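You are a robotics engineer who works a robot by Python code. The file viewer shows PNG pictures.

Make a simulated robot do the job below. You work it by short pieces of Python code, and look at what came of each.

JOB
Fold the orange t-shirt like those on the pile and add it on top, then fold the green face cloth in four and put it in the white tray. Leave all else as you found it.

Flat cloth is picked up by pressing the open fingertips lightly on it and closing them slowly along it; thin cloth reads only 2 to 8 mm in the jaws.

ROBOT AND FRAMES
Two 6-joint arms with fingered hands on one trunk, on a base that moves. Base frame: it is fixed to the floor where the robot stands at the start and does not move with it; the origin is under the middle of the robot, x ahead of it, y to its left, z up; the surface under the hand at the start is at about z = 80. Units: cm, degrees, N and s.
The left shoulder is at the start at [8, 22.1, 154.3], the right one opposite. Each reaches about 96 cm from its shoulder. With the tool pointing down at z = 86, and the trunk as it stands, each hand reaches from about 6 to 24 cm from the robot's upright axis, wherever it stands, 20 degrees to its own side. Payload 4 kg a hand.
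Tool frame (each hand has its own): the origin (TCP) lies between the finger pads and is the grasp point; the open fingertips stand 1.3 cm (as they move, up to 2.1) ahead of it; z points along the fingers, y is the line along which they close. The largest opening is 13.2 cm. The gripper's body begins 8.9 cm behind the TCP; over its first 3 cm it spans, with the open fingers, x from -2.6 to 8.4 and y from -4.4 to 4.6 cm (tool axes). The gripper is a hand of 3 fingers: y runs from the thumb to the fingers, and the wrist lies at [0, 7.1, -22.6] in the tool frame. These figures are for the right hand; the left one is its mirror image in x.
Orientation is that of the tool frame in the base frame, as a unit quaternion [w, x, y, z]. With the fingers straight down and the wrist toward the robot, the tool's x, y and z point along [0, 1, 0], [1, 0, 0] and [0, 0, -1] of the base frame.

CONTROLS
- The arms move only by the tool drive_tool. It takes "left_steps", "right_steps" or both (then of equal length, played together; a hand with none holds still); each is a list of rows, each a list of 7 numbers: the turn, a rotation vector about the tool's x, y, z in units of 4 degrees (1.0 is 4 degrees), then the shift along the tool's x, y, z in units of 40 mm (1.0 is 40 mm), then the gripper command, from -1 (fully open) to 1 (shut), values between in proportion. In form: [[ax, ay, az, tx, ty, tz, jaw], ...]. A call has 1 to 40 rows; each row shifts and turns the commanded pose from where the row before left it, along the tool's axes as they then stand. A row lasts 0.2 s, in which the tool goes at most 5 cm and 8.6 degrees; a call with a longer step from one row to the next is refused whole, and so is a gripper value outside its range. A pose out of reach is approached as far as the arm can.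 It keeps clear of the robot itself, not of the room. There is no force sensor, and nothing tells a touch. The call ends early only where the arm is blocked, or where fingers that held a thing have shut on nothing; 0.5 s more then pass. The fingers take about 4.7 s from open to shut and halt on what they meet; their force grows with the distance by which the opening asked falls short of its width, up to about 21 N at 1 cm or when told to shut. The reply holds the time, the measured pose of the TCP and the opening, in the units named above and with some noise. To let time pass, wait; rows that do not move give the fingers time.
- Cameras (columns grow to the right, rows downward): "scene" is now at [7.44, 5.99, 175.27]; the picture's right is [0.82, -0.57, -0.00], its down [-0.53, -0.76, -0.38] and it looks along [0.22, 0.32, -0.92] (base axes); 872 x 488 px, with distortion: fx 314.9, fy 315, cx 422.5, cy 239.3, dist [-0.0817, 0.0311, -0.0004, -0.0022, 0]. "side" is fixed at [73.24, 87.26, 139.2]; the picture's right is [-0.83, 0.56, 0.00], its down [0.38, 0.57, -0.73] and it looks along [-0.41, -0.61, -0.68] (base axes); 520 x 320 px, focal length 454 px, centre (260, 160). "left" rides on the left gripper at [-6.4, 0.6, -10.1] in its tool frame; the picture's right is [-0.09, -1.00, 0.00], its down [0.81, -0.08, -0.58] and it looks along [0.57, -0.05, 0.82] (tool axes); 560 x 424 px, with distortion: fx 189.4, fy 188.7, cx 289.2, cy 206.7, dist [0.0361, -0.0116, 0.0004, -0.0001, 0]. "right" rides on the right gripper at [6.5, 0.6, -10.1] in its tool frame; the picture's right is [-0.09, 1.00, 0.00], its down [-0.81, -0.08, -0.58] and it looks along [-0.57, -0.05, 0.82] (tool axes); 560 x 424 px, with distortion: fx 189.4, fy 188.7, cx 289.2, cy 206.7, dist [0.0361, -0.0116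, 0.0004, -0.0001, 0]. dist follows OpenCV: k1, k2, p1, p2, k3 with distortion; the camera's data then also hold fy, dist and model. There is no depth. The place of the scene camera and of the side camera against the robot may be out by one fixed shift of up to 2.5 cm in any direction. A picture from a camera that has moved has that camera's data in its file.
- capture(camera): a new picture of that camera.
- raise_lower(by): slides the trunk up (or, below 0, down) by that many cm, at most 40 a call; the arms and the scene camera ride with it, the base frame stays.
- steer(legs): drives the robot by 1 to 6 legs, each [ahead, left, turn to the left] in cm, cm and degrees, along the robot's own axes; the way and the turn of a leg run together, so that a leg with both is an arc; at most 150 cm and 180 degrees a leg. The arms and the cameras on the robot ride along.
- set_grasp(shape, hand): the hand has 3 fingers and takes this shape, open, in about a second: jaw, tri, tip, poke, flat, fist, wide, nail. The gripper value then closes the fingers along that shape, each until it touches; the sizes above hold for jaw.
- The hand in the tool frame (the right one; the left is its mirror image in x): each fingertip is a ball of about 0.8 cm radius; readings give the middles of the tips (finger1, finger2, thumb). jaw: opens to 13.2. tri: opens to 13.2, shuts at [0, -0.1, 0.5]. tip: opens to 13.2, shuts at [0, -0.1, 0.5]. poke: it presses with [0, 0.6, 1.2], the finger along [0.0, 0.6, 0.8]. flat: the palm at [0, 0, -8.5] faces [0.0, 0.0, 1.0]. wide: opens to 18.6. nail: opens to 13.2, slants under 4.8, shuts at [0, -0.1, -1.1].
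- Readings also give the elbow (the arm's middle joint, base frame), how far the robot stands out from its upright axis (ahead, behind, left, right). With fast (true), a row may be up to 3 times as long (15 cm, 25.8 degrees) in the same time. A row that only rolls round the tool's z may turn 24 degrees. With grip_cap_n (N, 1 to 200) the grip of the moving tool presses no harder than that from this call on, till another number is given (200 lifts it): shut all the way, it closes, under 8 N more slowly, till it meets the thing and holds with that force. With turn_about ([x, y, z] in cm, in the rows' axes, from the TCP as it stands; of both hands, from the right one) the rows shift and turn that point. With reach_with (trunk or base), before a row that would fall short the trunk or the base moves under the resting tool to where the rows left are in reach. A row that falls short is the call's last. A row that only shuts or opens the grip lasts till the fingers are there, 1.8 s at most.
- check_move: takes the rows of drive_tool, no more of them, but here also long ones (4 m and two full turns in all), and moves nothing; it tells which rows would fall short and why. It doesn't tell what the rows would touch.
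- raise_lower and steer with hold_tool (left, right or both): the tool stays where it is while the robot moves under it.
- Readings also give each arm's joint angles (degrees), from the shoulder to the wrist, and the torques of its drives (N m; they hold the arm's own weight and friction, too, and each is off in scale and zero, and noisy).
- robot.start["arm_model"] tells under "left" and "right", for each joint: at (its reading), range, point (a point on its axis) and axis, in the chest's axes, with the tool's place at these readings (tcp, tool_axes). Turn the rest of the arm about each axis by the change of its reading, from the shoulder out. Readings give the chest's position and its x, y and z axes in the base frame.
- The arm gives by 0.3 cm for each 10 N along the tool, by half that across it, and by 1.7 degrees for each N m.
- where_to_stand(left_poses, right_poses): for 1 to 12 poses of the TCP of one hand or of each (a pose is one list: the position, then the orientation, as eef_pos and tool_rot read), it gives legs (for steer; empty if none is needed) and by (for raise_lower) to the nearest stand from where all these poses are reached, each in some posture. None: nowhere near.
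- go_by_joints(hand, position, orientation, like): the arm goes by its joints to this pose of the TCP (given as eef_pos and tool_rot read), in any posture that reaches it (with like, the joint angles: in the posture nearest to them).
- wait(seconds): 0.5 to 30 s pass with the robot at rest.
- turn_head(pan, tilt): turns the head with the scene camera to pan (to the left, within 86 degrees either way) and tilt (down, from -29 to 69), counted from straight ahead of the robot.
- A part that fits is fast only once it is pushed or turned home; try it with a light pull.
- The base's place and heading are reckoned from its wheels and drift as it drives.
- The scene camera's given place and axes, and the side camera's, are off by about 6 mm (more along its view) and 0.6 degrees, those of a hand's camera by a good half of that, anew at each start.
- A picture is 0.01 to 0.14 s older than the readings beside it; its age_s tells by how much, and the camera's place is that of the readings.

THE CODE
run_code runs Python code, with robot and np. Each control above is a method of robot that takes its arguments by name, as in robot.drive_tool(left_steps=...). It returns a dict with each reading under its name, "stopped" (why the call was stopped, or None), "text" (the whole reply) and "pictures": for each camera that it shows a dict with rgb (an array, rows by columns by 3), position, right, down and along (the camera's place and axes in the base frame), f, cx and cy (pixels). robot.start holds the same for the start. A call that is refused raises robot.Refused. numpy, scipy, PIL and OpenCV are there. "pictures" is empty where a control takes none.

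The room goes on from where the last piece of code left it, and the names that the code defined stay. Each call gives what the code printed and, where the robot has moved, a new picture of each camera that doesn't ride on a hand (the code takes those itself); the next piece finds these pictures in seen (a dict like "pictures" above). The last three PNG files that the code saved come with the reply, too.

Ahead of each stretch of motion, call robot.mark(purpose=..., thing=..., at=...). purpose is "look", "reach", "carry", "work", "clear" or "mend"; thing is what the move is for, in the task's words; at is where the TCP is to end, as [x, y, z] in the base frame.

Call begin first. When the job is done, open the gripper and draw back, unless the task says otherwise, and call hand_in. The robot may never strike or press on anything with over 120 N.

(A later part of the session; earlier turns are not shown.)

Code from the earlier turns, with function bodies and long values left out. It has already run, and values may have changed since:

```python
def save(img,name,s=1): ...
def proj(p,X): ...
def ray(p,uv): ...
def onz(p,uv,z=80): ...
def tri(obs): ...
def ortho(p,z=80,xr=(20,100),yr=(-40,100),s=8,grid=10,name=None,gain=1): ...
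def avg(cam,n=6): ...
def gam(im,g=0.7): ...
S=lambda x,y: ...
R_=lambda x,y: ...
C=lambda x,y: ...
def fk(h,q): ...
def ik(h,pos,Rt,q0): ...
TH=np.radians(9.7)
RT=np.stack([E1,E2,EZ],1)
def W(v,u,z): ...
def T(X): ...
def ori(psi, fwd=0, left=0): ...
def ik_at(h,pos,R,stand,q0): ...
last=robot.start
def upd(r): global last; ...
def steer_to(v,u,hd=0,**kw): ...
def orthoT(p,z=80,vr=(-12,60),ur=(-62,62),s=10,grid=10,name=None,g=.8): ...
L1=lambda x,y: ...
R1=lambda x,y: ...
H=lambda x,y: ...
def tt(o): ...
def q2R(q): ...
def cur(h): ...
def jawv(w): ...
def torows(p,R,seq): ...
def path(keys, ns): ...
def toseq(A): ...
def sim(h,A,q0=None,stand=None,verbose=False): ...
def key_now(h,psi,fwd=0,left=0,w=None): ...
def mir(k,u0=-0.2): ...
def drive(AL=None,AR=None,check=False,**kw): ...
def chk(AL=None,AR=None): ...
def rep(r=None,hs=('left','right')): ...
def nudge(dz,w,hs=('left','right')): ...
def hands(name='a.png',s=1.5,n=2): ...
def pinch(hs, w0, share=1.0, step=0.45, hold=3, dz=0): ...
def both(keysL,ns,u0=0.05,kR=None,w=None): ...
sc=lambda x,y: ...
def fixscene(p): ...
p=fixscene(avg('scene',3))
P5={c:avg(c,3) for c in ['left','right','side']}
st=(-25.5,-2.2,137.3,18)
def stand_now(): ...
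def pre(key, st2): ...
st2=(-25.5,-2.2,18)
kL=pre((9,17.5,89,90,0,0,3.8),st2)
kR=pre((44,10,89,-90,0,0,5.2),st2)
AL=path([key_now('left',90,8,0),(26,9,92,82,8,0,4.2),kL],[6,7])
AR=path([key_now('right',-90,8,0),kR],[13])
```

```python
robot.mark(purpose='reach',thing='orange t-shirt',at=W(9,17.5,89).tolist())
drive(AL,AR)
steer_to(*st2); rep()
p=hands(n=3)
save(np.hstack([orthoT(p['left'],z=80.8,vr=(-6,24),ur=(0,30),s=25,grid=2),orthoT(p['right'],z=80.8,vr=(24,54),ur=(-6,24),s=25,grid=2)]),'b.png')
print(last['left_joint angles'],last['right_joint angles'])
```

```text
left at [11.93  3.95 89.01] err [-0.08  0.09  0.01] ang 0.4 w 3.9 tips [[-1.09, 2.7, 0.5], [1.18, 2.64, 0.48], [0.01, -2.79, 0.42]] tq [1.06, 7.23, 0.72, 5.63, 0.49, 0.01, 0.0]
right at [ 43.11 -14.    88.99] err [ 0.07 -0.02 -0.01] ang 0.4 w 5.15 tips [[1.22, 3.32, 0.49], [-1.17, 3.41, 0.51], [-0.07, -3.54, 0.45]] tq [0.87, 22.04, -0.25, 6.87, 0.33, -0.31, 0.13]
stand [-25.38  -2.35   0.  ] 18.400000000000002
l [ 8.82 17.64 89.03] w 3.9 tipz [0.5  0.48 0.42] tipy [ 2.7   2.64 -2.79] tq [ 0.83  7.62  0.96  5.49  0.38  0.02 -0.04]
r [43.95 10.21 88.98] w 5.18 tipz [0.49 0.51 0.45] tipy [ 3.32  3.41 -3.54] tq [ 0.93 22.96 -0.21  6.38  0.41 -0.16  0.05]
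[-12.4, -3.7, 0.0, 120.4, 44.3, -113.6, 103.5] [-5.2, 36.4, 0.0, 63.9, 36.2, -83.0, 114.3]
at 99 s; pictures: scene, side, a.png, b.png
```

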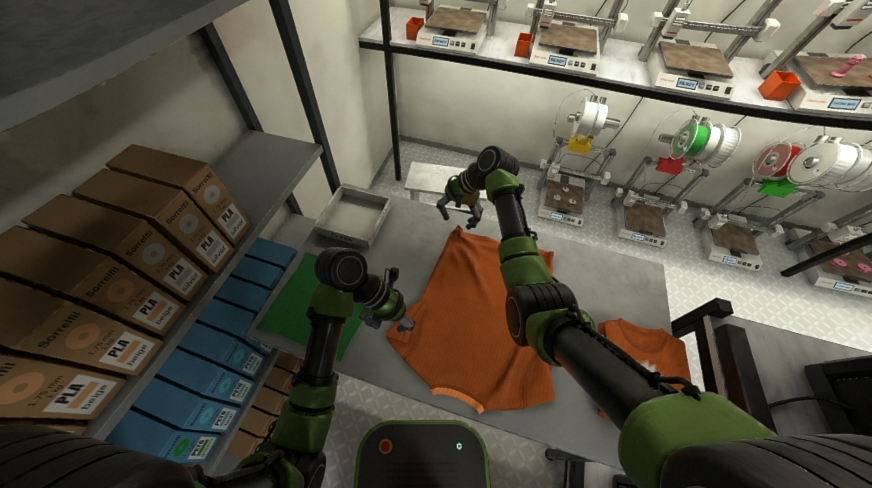

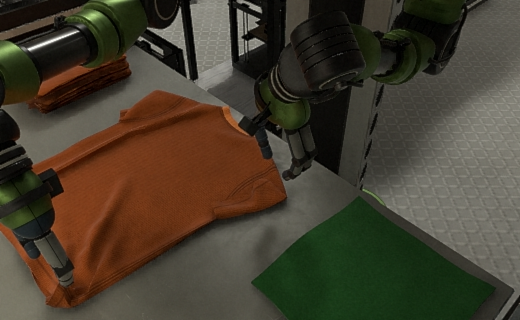

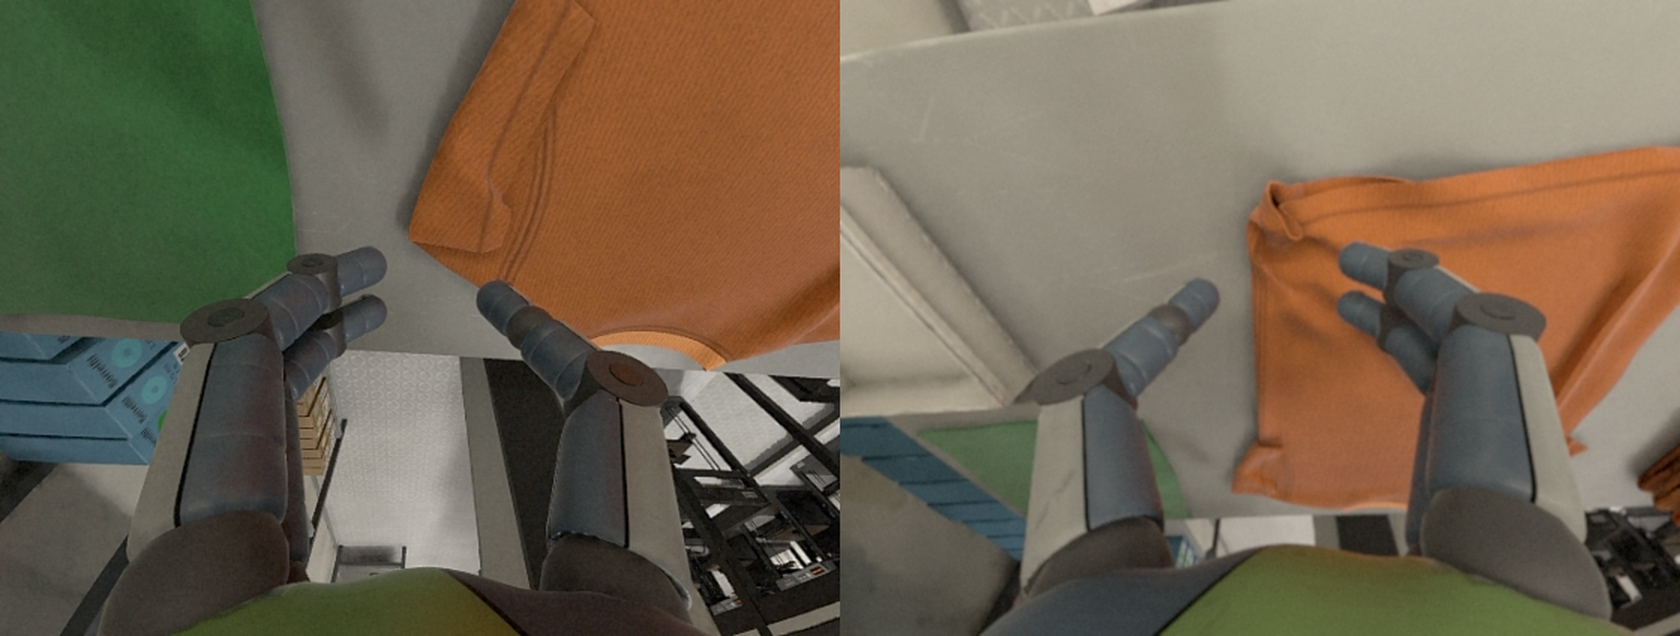

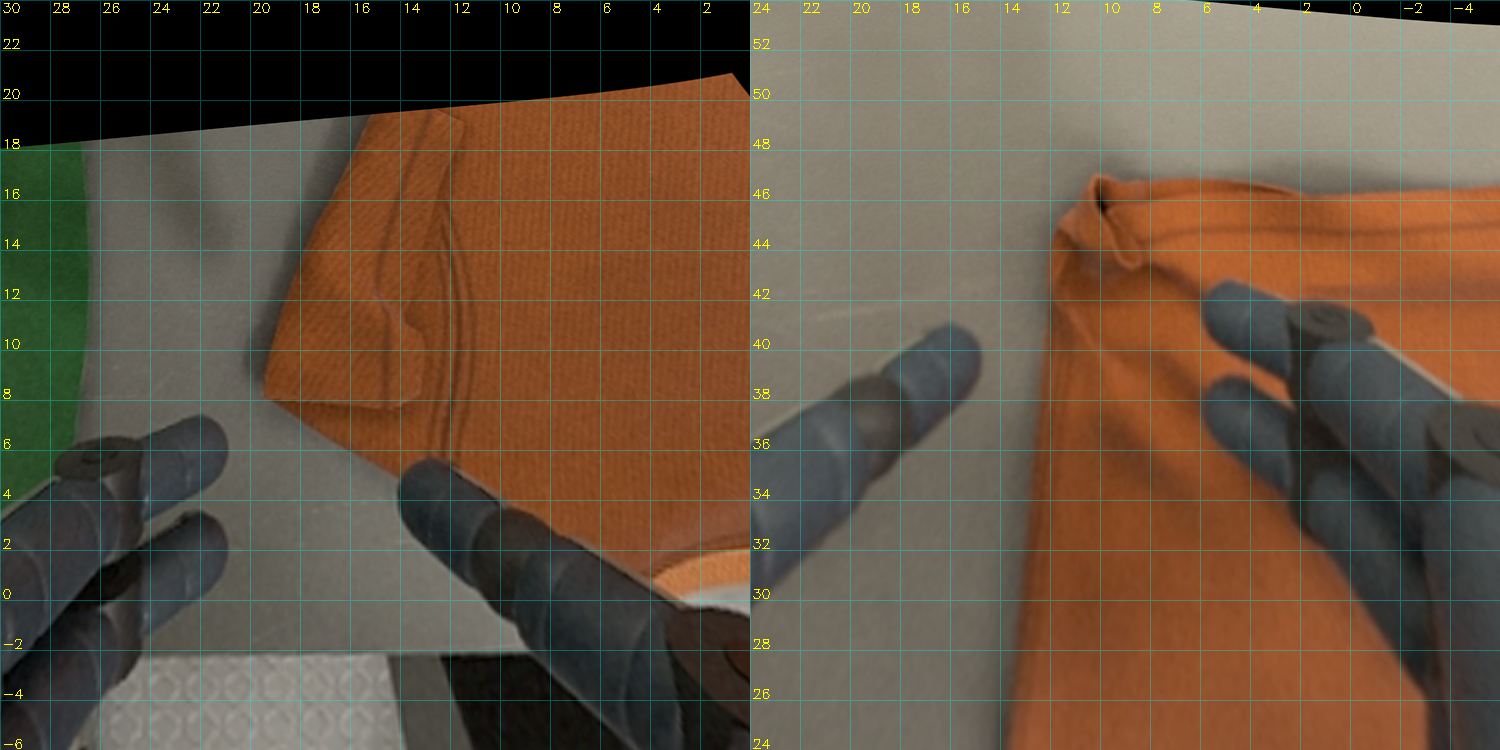

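```python
robot.mark(purpose='reach',thing='orange t-shirt',at=W(10.3,17.9,81.6).tolist())
AL=path([key_now('left',90.5,0,0,3.9),(10.3,17.9,83.5,90,0,-6,3.9),(10.3,17.9,81.75,90,0,-6,3.9)],[4,3])
AR=path([key_now('right',-89.5,0,0,5.2),(42.6,11.5,83.5,-90,0,-4,3.2),(42.6,11.5,81.6,-90,0,-4,3.2)],[4,3])
drive(AL,AR)
p=hands()
```

```text
left at [10.28 17.99 81.73] err [-0.02  0.09 -0.02] ang 0.3 w 3.9 tips [[-1.09, 2.7, 0.5], [1.18, 2.64, 0.48], [0.01, -2.79, 0.42]] tq [1.33, 7.04, 1.0, 5.9, 0.57, -0.11, -0.04]
right at [42.63 11.64 81.64] err [0.03 0.14 0.04] ang 0.4 w 3.14 tips [[1.18, 2.35, 0.57], [-1.14, 2.39, 0.49], [0.03, -2.49, 0.37]] tq [0.75, 21.15, -0.29, 6.1, 0.19, -0.36, 0.11]
at 101 s; pictures: scene, side, a.png
```

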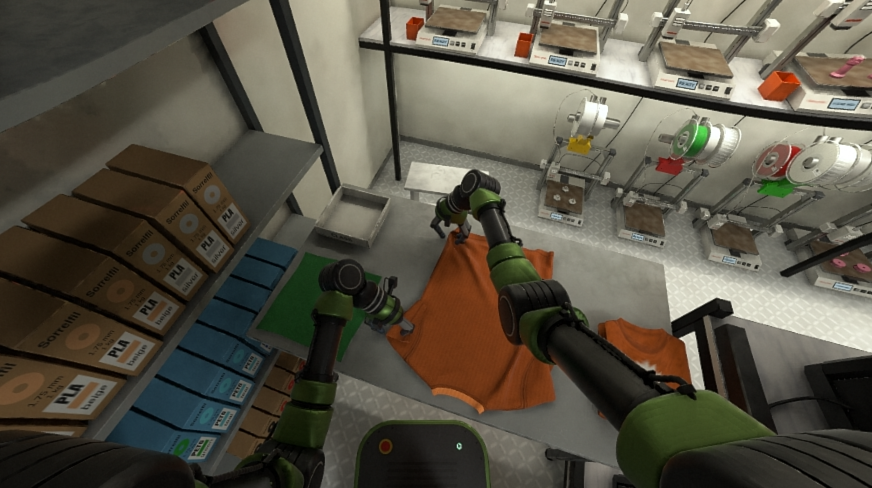

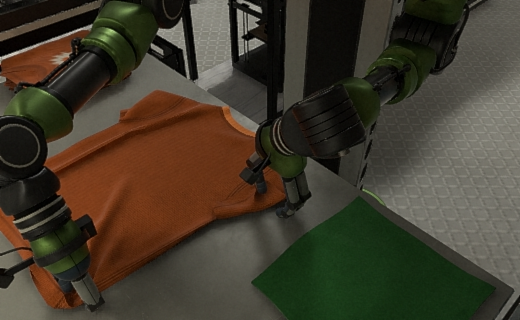

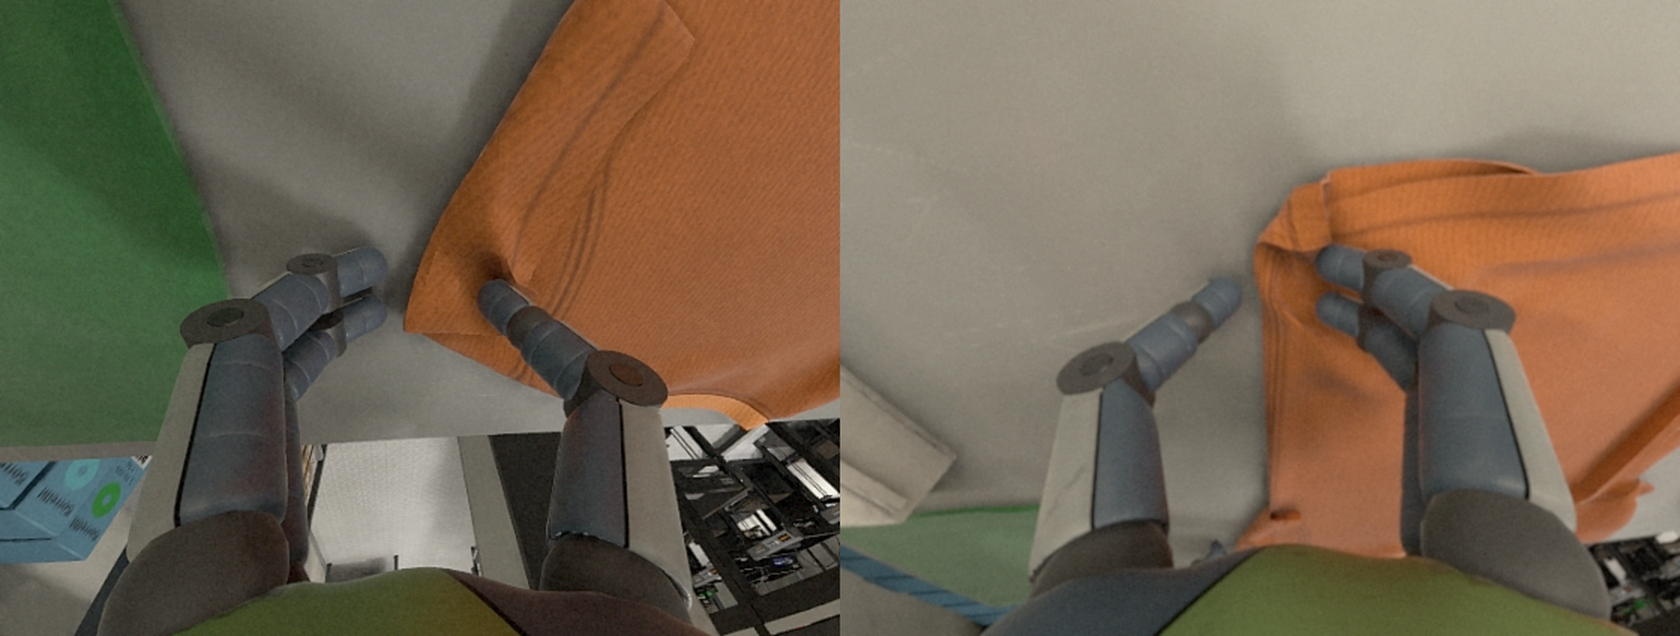

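```python
def pinch2(spec,hold=2,step=.45,press_rows=1):
    # spec: hand -> (w0, shift in table frame (v,u,z) while closing, press dz before)
    n=int(np.ceil(max(s[0] for s in spec.values())/step)); a={}
    for h,(w0,sh,dz) in spec.items():
        R=cur(h)[1]; t=R.T@(RT@np.array(sh,float))/4; d=R.T@np.array([0,0,dz])/4
        m=min(n,int(np.ceil(w0/step)))
        rows=[[0,0,0,*map(float,d/press_rows),jawv(w0)]]*press_rows
        rows+=[[0,0,0,*map(float,t/m),jawv(w0*(1-(i+1)/m))] for i in range(m)]
        a[h+'_steps']=rows+[[0,0,0,0,0,0,1.0]]*(hold+n-m)
    r=upd(robot.drive_tool(**a)); rep(r,list(spec)); return r
robot.mark(purpose='work',thing='orange t-shirt',at=W(10.3,17.4,81.5).tolist())
pinch2({'left':(3.9,(0,-.6,0),-.27),'right':(3.2,(0,0.1,0),-.2)})
p=hands()
```

```text
l [10.31 17.36 81.42] w 1.06 tipz [ 0.34  0.26 -0.09] tipy [ 0.82  0.66 -0.57] tq [ 1.09  7.51  0.91  5.97  0.57  0.   -0.04]
r [42.62 11.66 81.41] w 0.54 tipz [0.21 0.35 0.04] tipy [ 0.3   0.73 -0.39] tq [ 0.94 22.3  -0.37  6.28  0.27 -0.24  0.05]
at 104 s; pictures: scene, side, a.png
```

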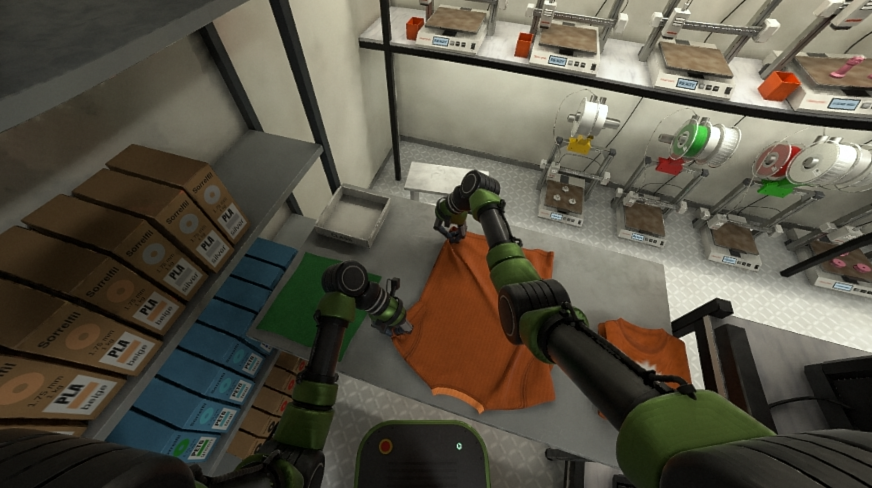

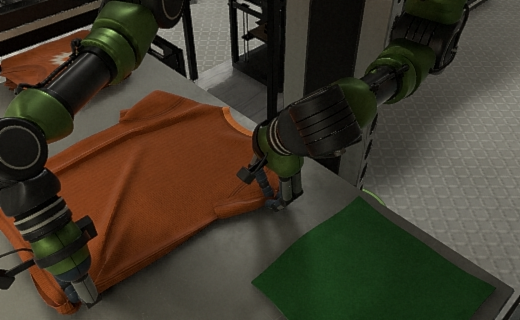

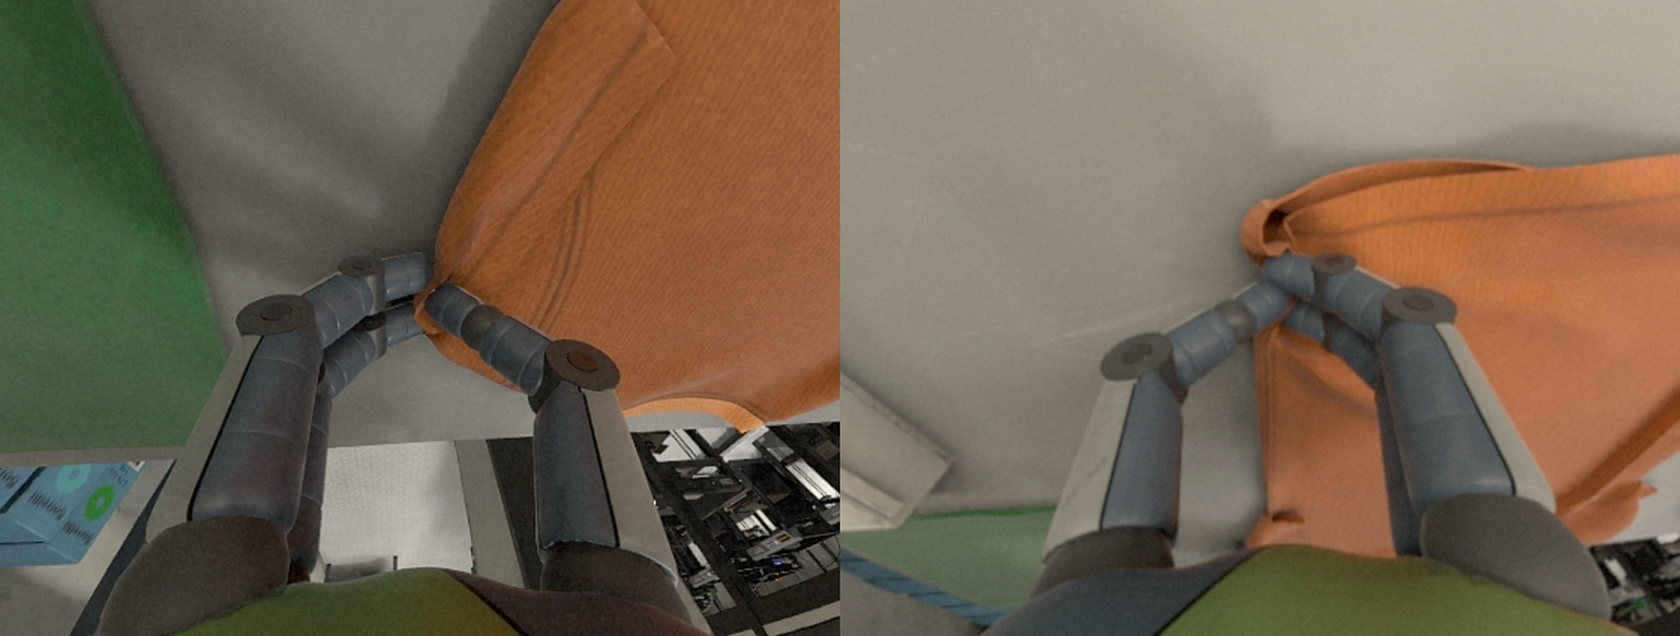

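```python
robot.mark(purpose='work',thing='orange t-shirt',at=W(10.3,0.5,85).tolist())
AL=path([key_now('left',90,0,-6,0),(10.3,15.5,86,90,0,-2,0),(10.3,8,89.3,90,0,8,0),(10.3,0.5,85.2,90,0,18,0)],[4,6,6])
AR=path([key_now('right',-90,0,-4,0),(42.6,11.8,85.3,-90,0,-1,0),(42.6,7,87.6,-90,0,7,0),(42.6,1.5,85,-90,0,15,0)],[4,6,6])
chk(AL,AR)
drive(AL,AR)
p=hands()
p=fixscene(avg('scene',3)); orthoT(p,z=80.8,vr=(-8,56),ur=(-40,40),s=13,grid=5,name='b.png');
```

```text
left n 16 max turn 1.8 max shift 1.7
right n 16 max turn 1.5 max shift 1.2
every row is in reach
left at [10.34  0.4  85.29] err [ 0.04 -0.1   0.09] ang 0.4 w 0.99 tips [[-1.24, 0.82, 0.34], [1.25, 0.79, 0.26], [-0.03, -0.53, 0.03]] tq [0.83, 10.41, 0.78, 5.61, 0.28, 0.14, -0.07]
right at [42.51  1.52 85.04] err [-0.09  0.02  0.04] ang 0.4 w 0.38 tips [[1.15, 0.3, 0.21], [-1.15, 0.76, 0.38], [0.04, -0.29, -0.03]] tq [0.99, 19.28, -0.36, 6.71, 0.5, -0.27, 0.06]
at 108 s; pictures: scene, side, a.png, b.png
```

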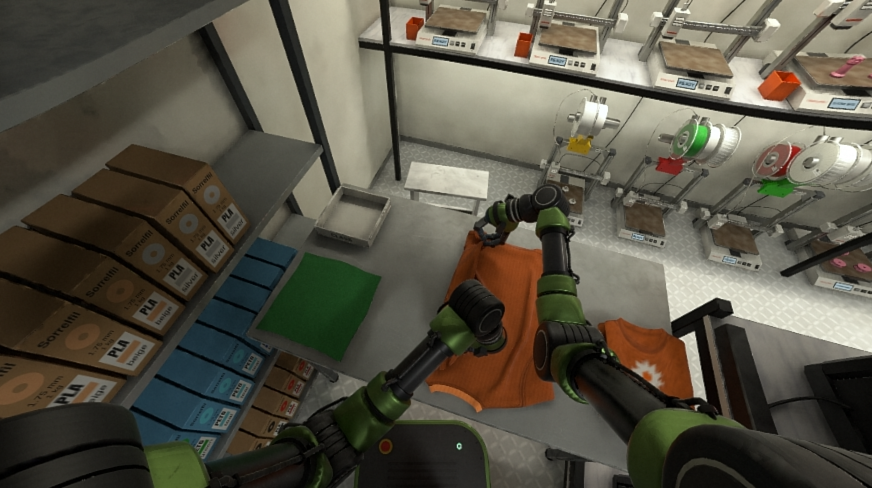

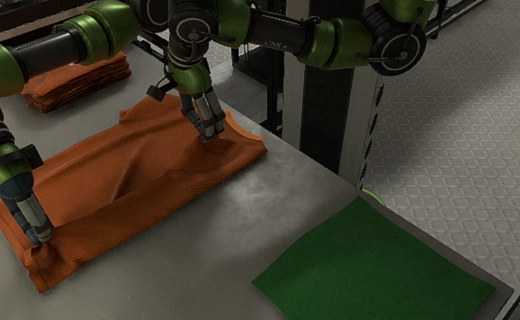

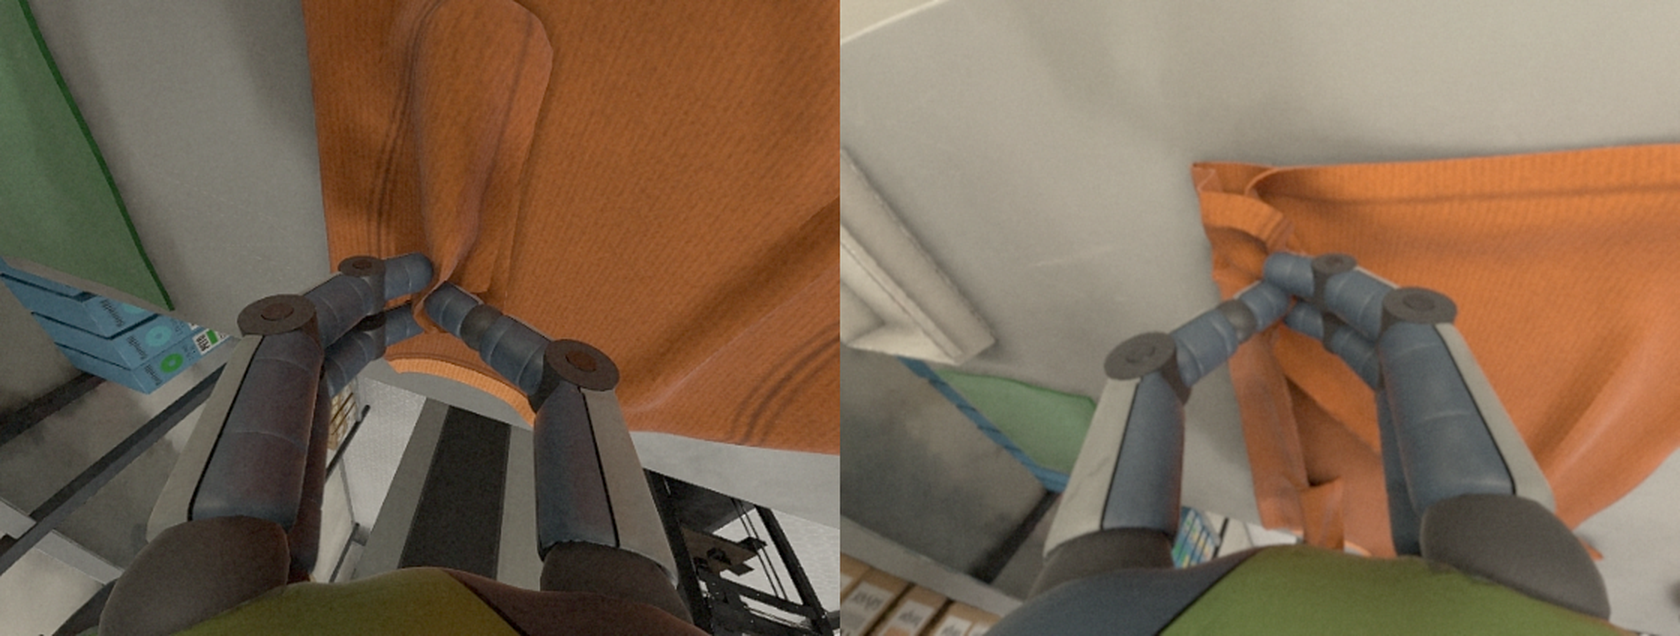

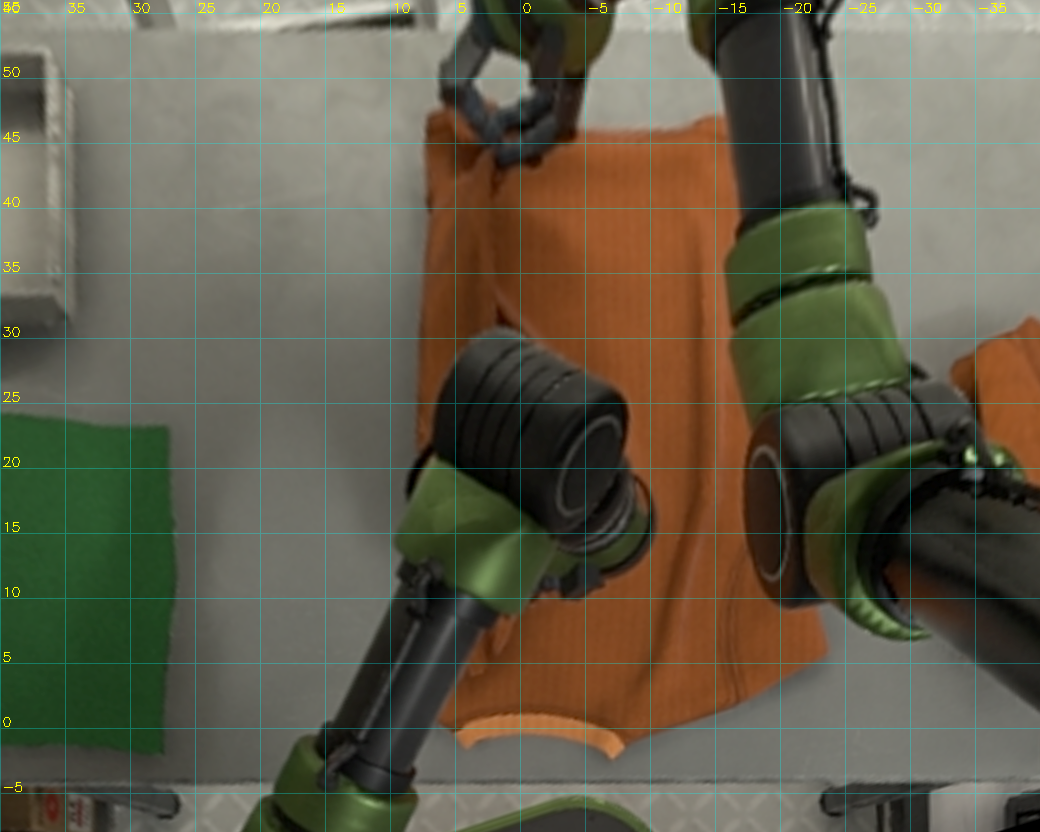

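```python
P6={c:avg(c,3) for c in ['left','right','side']}
save(np.hstack([orthoT(P6['left'],z=80.7,vr=(-6,50),ur=(-14,16),s=16,grid=2),orthoT(P6['right'],z=80.7,vr=(-6,50),ur=(-14,16),s=16,grid=2),orthoT(P6['side'],z=80.7,vr=(-6,50),ur=(-14,16),s=16,grid=2,g=.6)]),'b.png')
save(gam(P6['side']['rgb'][80:310,0:290],.6),'a.png',4)
```

```text
at 108 s; pictures: b.png, a.png
```

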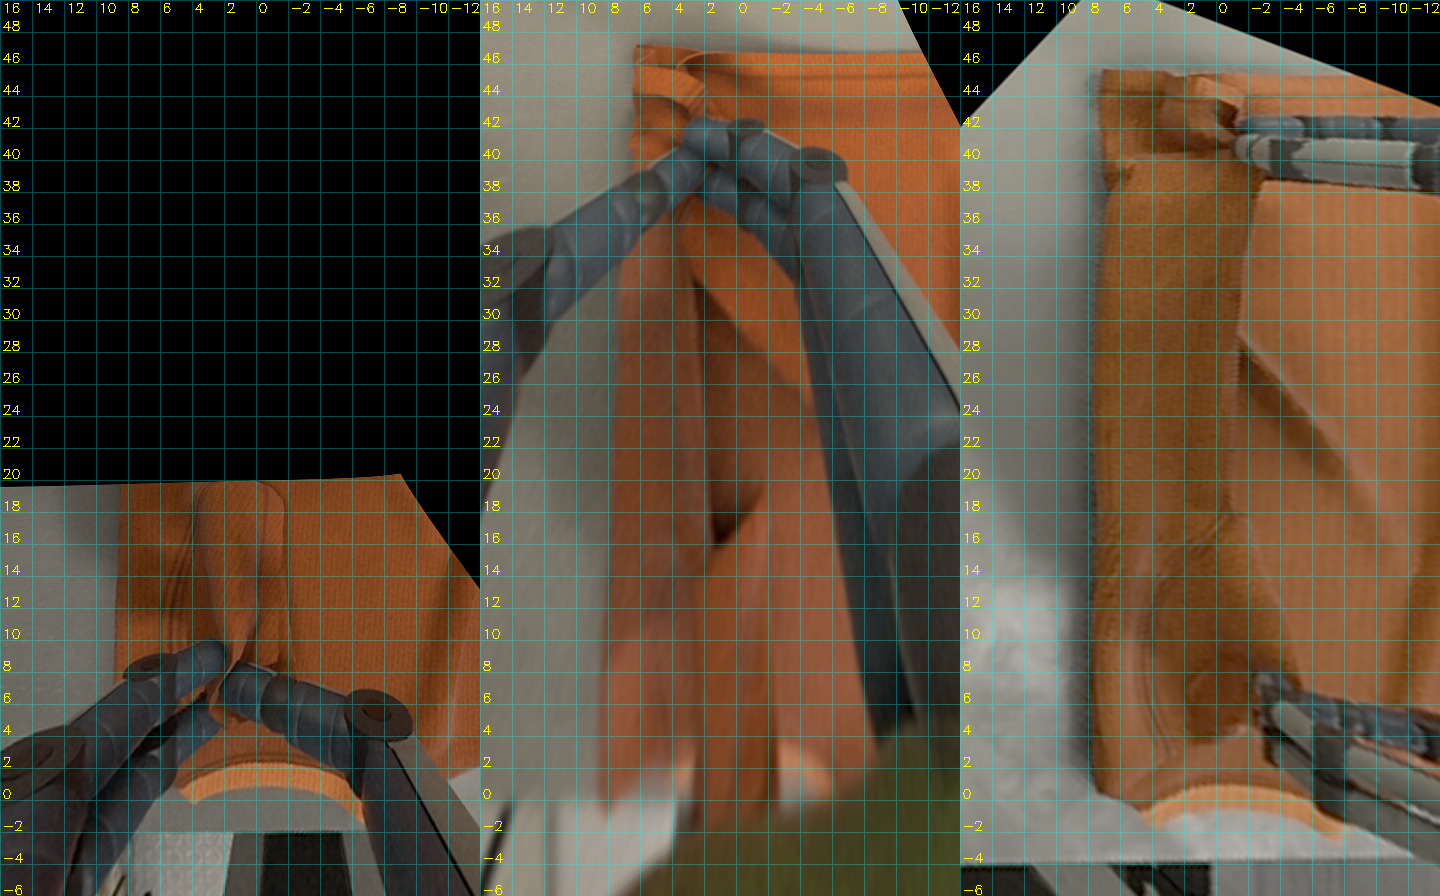

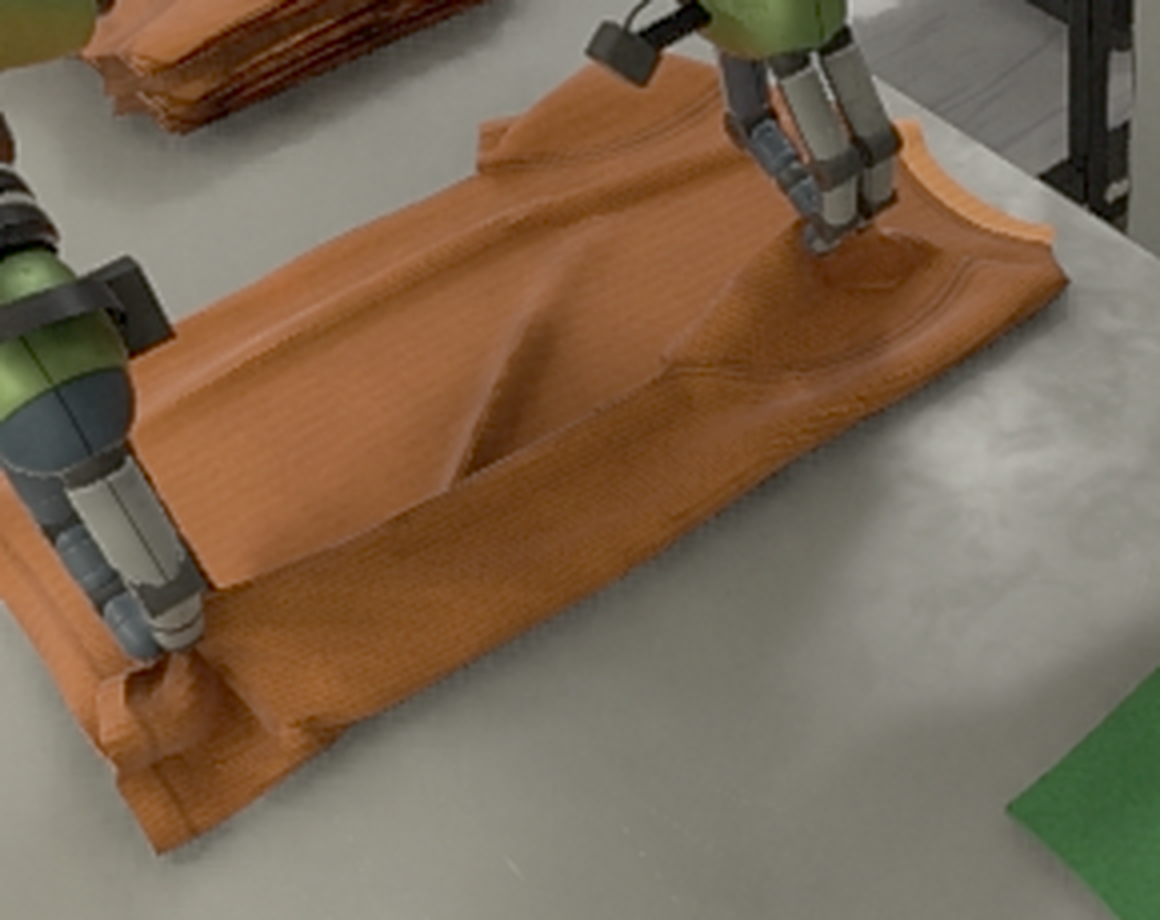

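```python
robot.mark(purpose='work',thing='orange t-shirt',at=W(10.3,-2.2,83.6).tolist())
AL=path([key_now('left',90,0,18,0),(10.3,-2.1,83.7,90,0,18,0)],[4])
AR=path([key_now('right',-90,0,15,0),(42.8,0.0,83.5,-90,0,15,0)],[4])
drive(AL,AR)
robot.mark(purpose='clear',thing='orange t-shirt',at=W(10.3,-3,91).tolist())
AL=path([key_now('left',90,0,18,0),(10.3,-3,83.9,90,0,18,2.6),(10.3,-3.5,85.5,90,0,15,3.8),(11,-2,91,90,3,8,3.8)],[5,3,4])
AR=path([key_now('right',-90,0,15,0),(42.8,-0.9,83.7,-90,0,15,2.6),(42.8,-1.5,85.5,-90,0,13,3.8),(41,-3,91,-90,3,8,3.8)],[5,3,4])
chk(AL,AR)
drive(AL,AR)
P6={c:avg(c,3) for c in ['left','right','side']}
save(np.hstack([gam(P6['left']['rgb']),gam(P6['right']['rgb'])]),'c.png',1.5)
save(np.hstack([orthoT(P6[c],z=80.7,vr=(-6,50),ur=(-26,12),s=14,grid=2,g=.7) for c in P6]),'b.png')
save(gam(P6['side']['rgb'][80:310,0:290],.6),'a.png',4)
```

```text
left at [10.28 -2.01 83.72] err [-0.02  0.09  0.02] ang 0.3 w 0.99 tips [[-1.24, 0.82, 0.34], [1.25, 0.79, 0.26], [-0.03, -0.53, 0.03]] tq [0.82, 10.53, 0.88, 5.75, 0.18, 0.15, -0.04]
right at [42.76 -0.02 83.58] err [-0.04 -0.02  0.08] ang 0.4 w 0.38 tips [[1.15, 0.3, 0.21], [-1.27, 0.63, 0.35], [0.04, -0.29, -0.03]] tq [0.72, 19.96, -0.2, 6.03, 0.59, -0.26, 0.02]
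left n 12 max turn 2.4 max shift 1.9
right n 12 max turn 1.9 max shift 1.9
every row is in reach
left at [10.87 -1.97 90.9 ] err [-0.13  0.03 -0.1 ] ang 0.3 w 3.78 tips [[-1.21, 2.71, 0.47], [1.21, 2.71, 0.44], [-0.06, -2.72, 0.35]] tq [1.14, 11.24, 0.58, 5.96, 0.33, 0.16, 0.0]
right at [40.95 -3.02 90.96] err [-0.05 -0.02 -0.04] ang 0.6 w 3.81 tips [[1.28, 2.74, 0.53], [-1.14, 2.72, 0.52], [0.11, -2.9, 0.41]] tq [0.41, 18.84, -0.39, 6.7, 0.37, -0.25, 0.1]
at 114 s; pictures: scene, side, c.png, b.png, a.png
```

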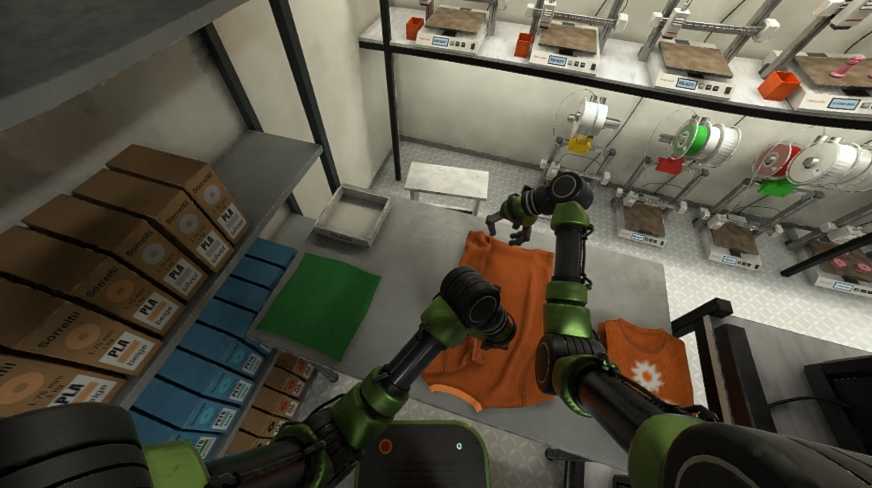

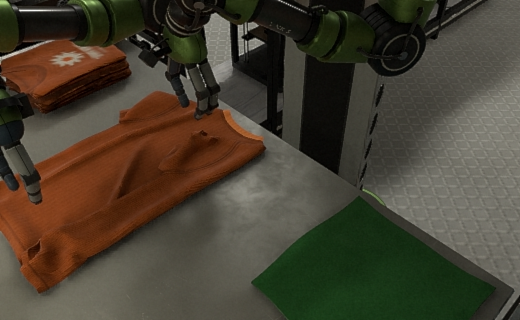

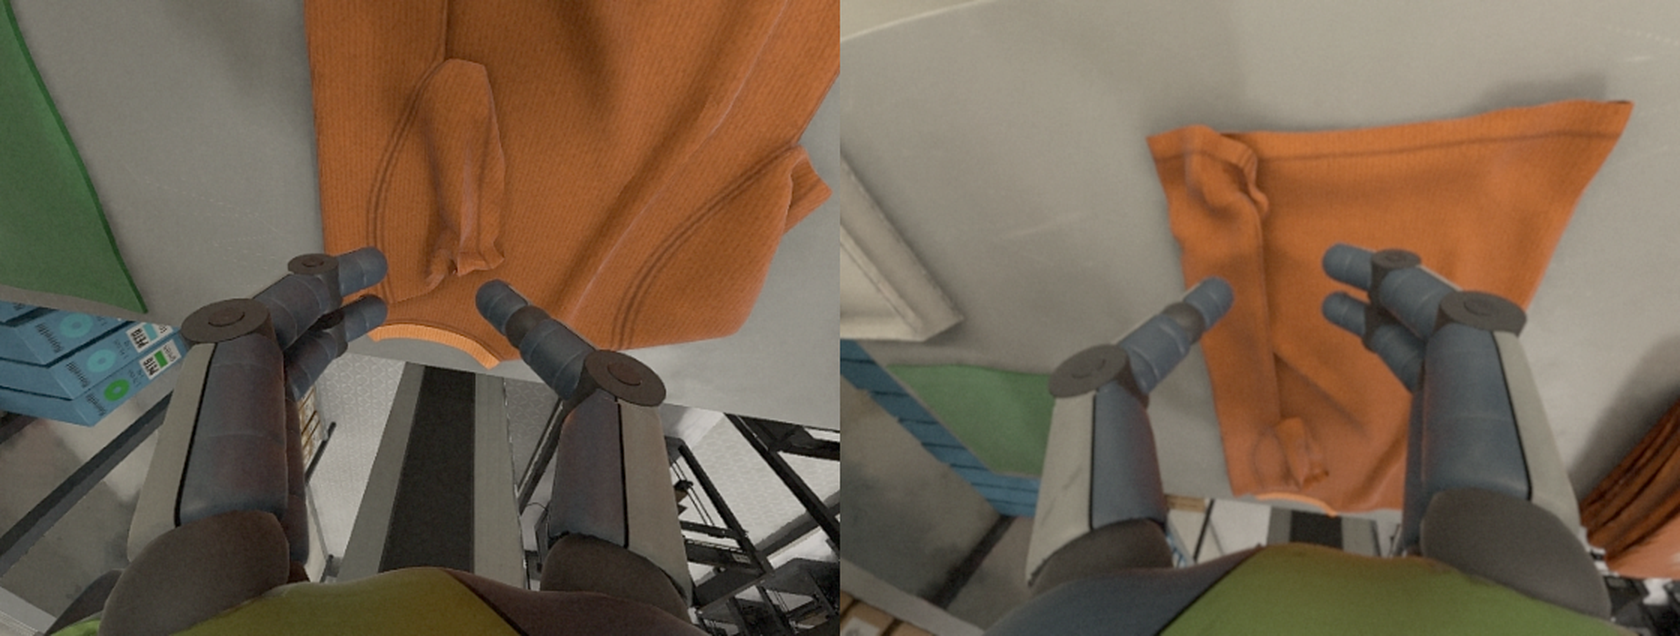

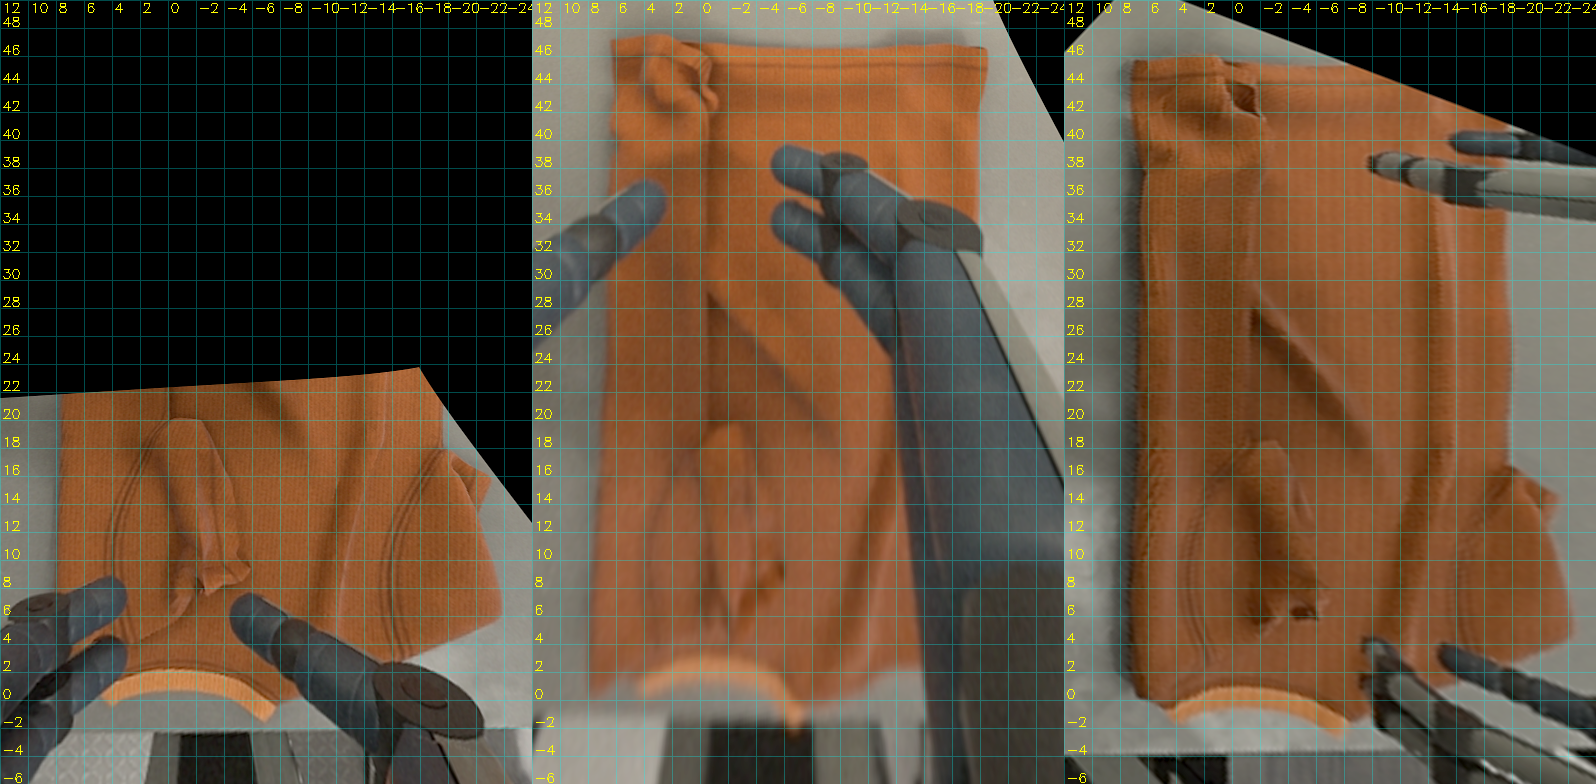

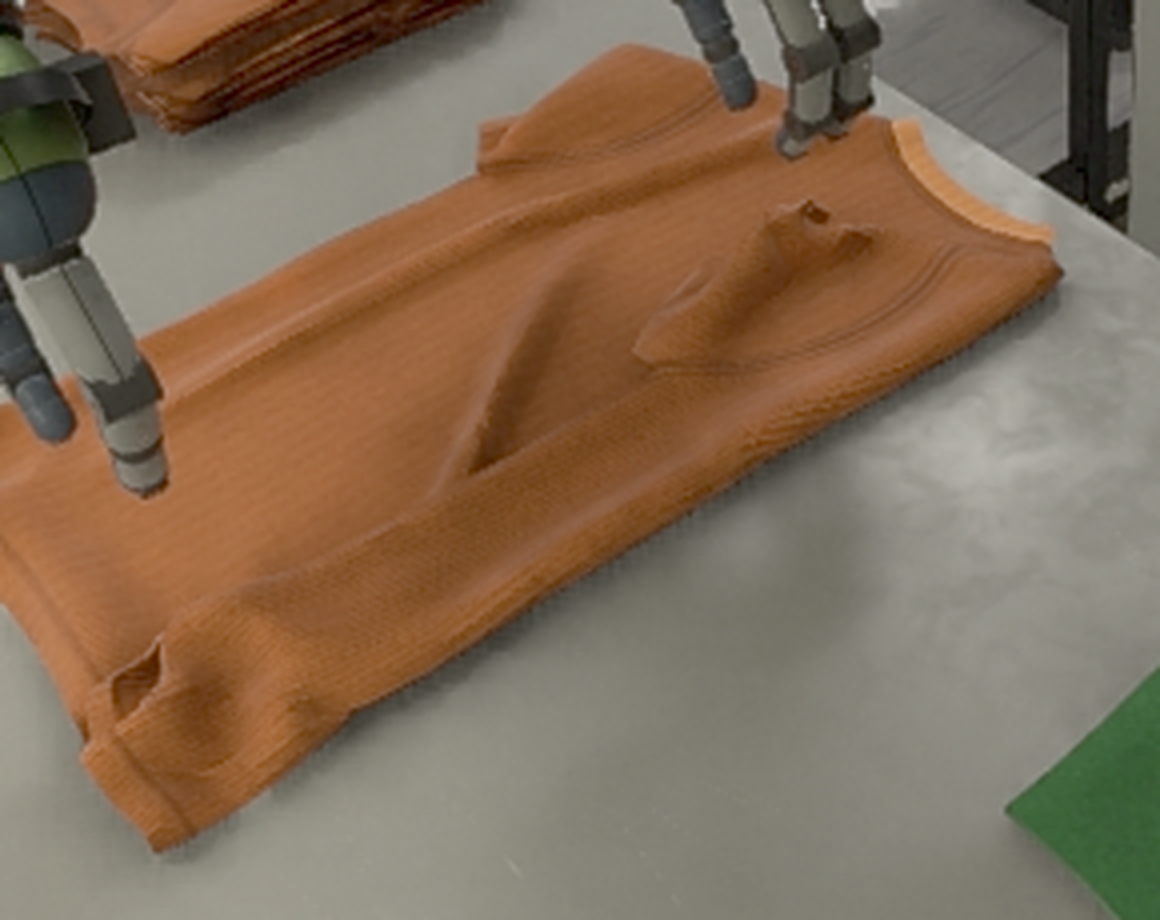

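```python
st3=(-25.4,-5.0,-18)
kL=pre((43.5,-17.5,89,90,0,0,4.0),st3); kR=pre((8.5,-21.5,89,-90,0,0,3.9),st3); print(np.round(kL,1),np.round(kR,1))
AL=path([key_now('left',90,3,8),(19,15,91,106,3,3,3.9),kL],[8,8]); AR=path([key_now('right',-90,3,8),(28,-2,91,-75,4,4,3.9),kR],[8,8])
oL=sim('left',AL);oR=sim('right',AR); chk(AL,AR)
print([round(np.linalg.norm(a[3][5]-b[3][5])) for a,b in zip(oL,oR)]); print([round(np.linalg.norm(a[3][5]-b[3][3])) for a,b in zip(oL,oR)])
```

```text
[ 37.5  28.5  89.  126.4   0.    0.    4. ] [ 11.7   4.5  89.  -53.6   0.    0.    3.9]
left max err 0.0 max step 10.1 qmin [ -44.    4.    0.   63.   28. -101.  114.] qmax [ -6.  37.   0. 116.  37. -83. 126.]
right max err 0.0 max step 3.7 qmin [ -18.   -4.    0.   90.   43. -110.  105.] qmax [  9.  21.   0. 120.  47. -96. 108.]
left n 16 max turn 2.9 max shift 3.3
right n 16 max turn 3.2 max shift 2.5
every row is in reach
[33, 33, 33, 33, 33, 33, 33, 33, 34, 34, 34, 35, 36, 37, 38, 39]
[25, 28, 31, 34, 37, 40, 43, 45, 48, 51, 54, 58, 61, 64, 67, 71]
at 114 s; pictures: scene, side
```

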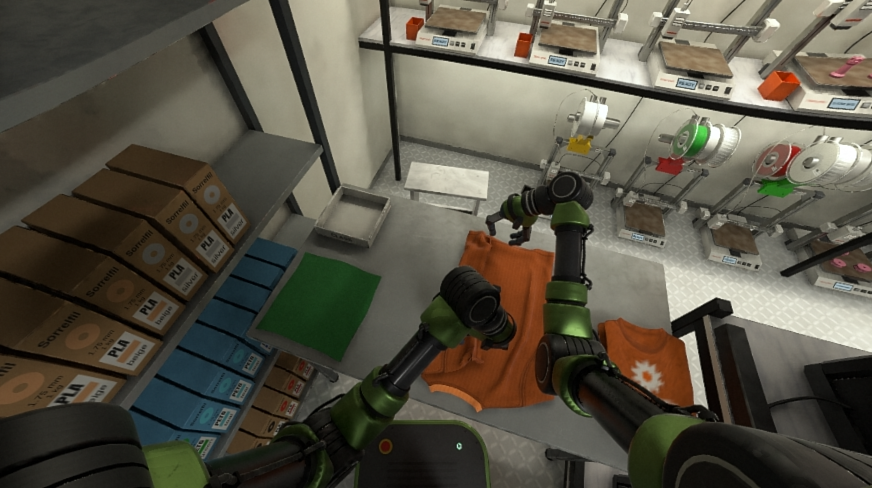

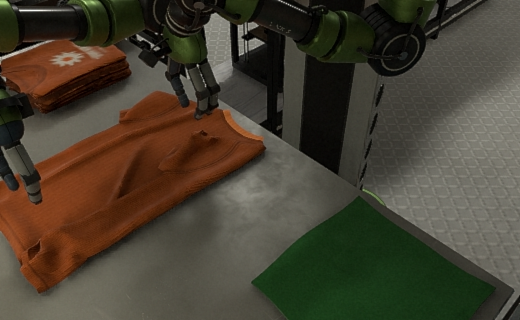

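```python
robot.mark(purpose='reach',thing='orange t-shirt',at=W(8.5,-21.5,89).tolist())
drive(AL,AR)
steer_to(*st3); rep()
p=hands(n=3)
save(np.hstack([orthoT(p['left'],z=80.6,vr=(24,54),ur=(-26,10),s=22,grid=2),orthoT(p['right'],z=80.8,vr=(-6,24),ur=(-30,10),s=22,grid=2)]),'b.png')
print(last['left_joint angles'],last['right_joint angles'])
```

```text
left at [37.6  28.42 89.06] err [ 0.09 -0.07  0.06] ang 0.4 w 3.9 tips [[-1.21, 2.71, 0.47], [1.15, 2.82, 0.53], [-0.07, -2.88, 0.37]] tq [0.53, 19.78, 0.85, 5.89, 0.42, 0.26, 0.0]
right at [11.84  4.62 89.05] err [0.13 0.11 0.05] ang 0.5 w 3.81 tips [[1.28, 2.74, 0.53], [-1.14, 2.72, 0.52], [0.11, -2.9, 0.41]] tq [1.44, 8.59, -0.38, 5.77, 0.38, -0.32, 0.04]
stand [-25.74  -4.87   0.  ] -17.9
l [ 43.53 -17.5   89.06] w 3.9 tipz [0.47 0.53 0.37] tipy [ 2.71  2.82 -2.88] tq [ 0.73 19.22  1.02  5.95  0.56  0.2  -0.1 ]
r [  8.63 -21.48  89.06] w 3.81 tipz [0.53 0.52 0.41] tipy [ 2.74  2.72 -2.9 ] tq [ 0.68  9.43 -0.25  5.88  0.26 -0.31  0.11]
[-6.1, 36.4, 0.0, 64.0, 36.0, -83.3, 115.1] [-17.6, -4.4, 0.0, 121.3, 43.3, -110.1, 107.9]
at 120 s; pictures: scene, side, a.png, b.png
```

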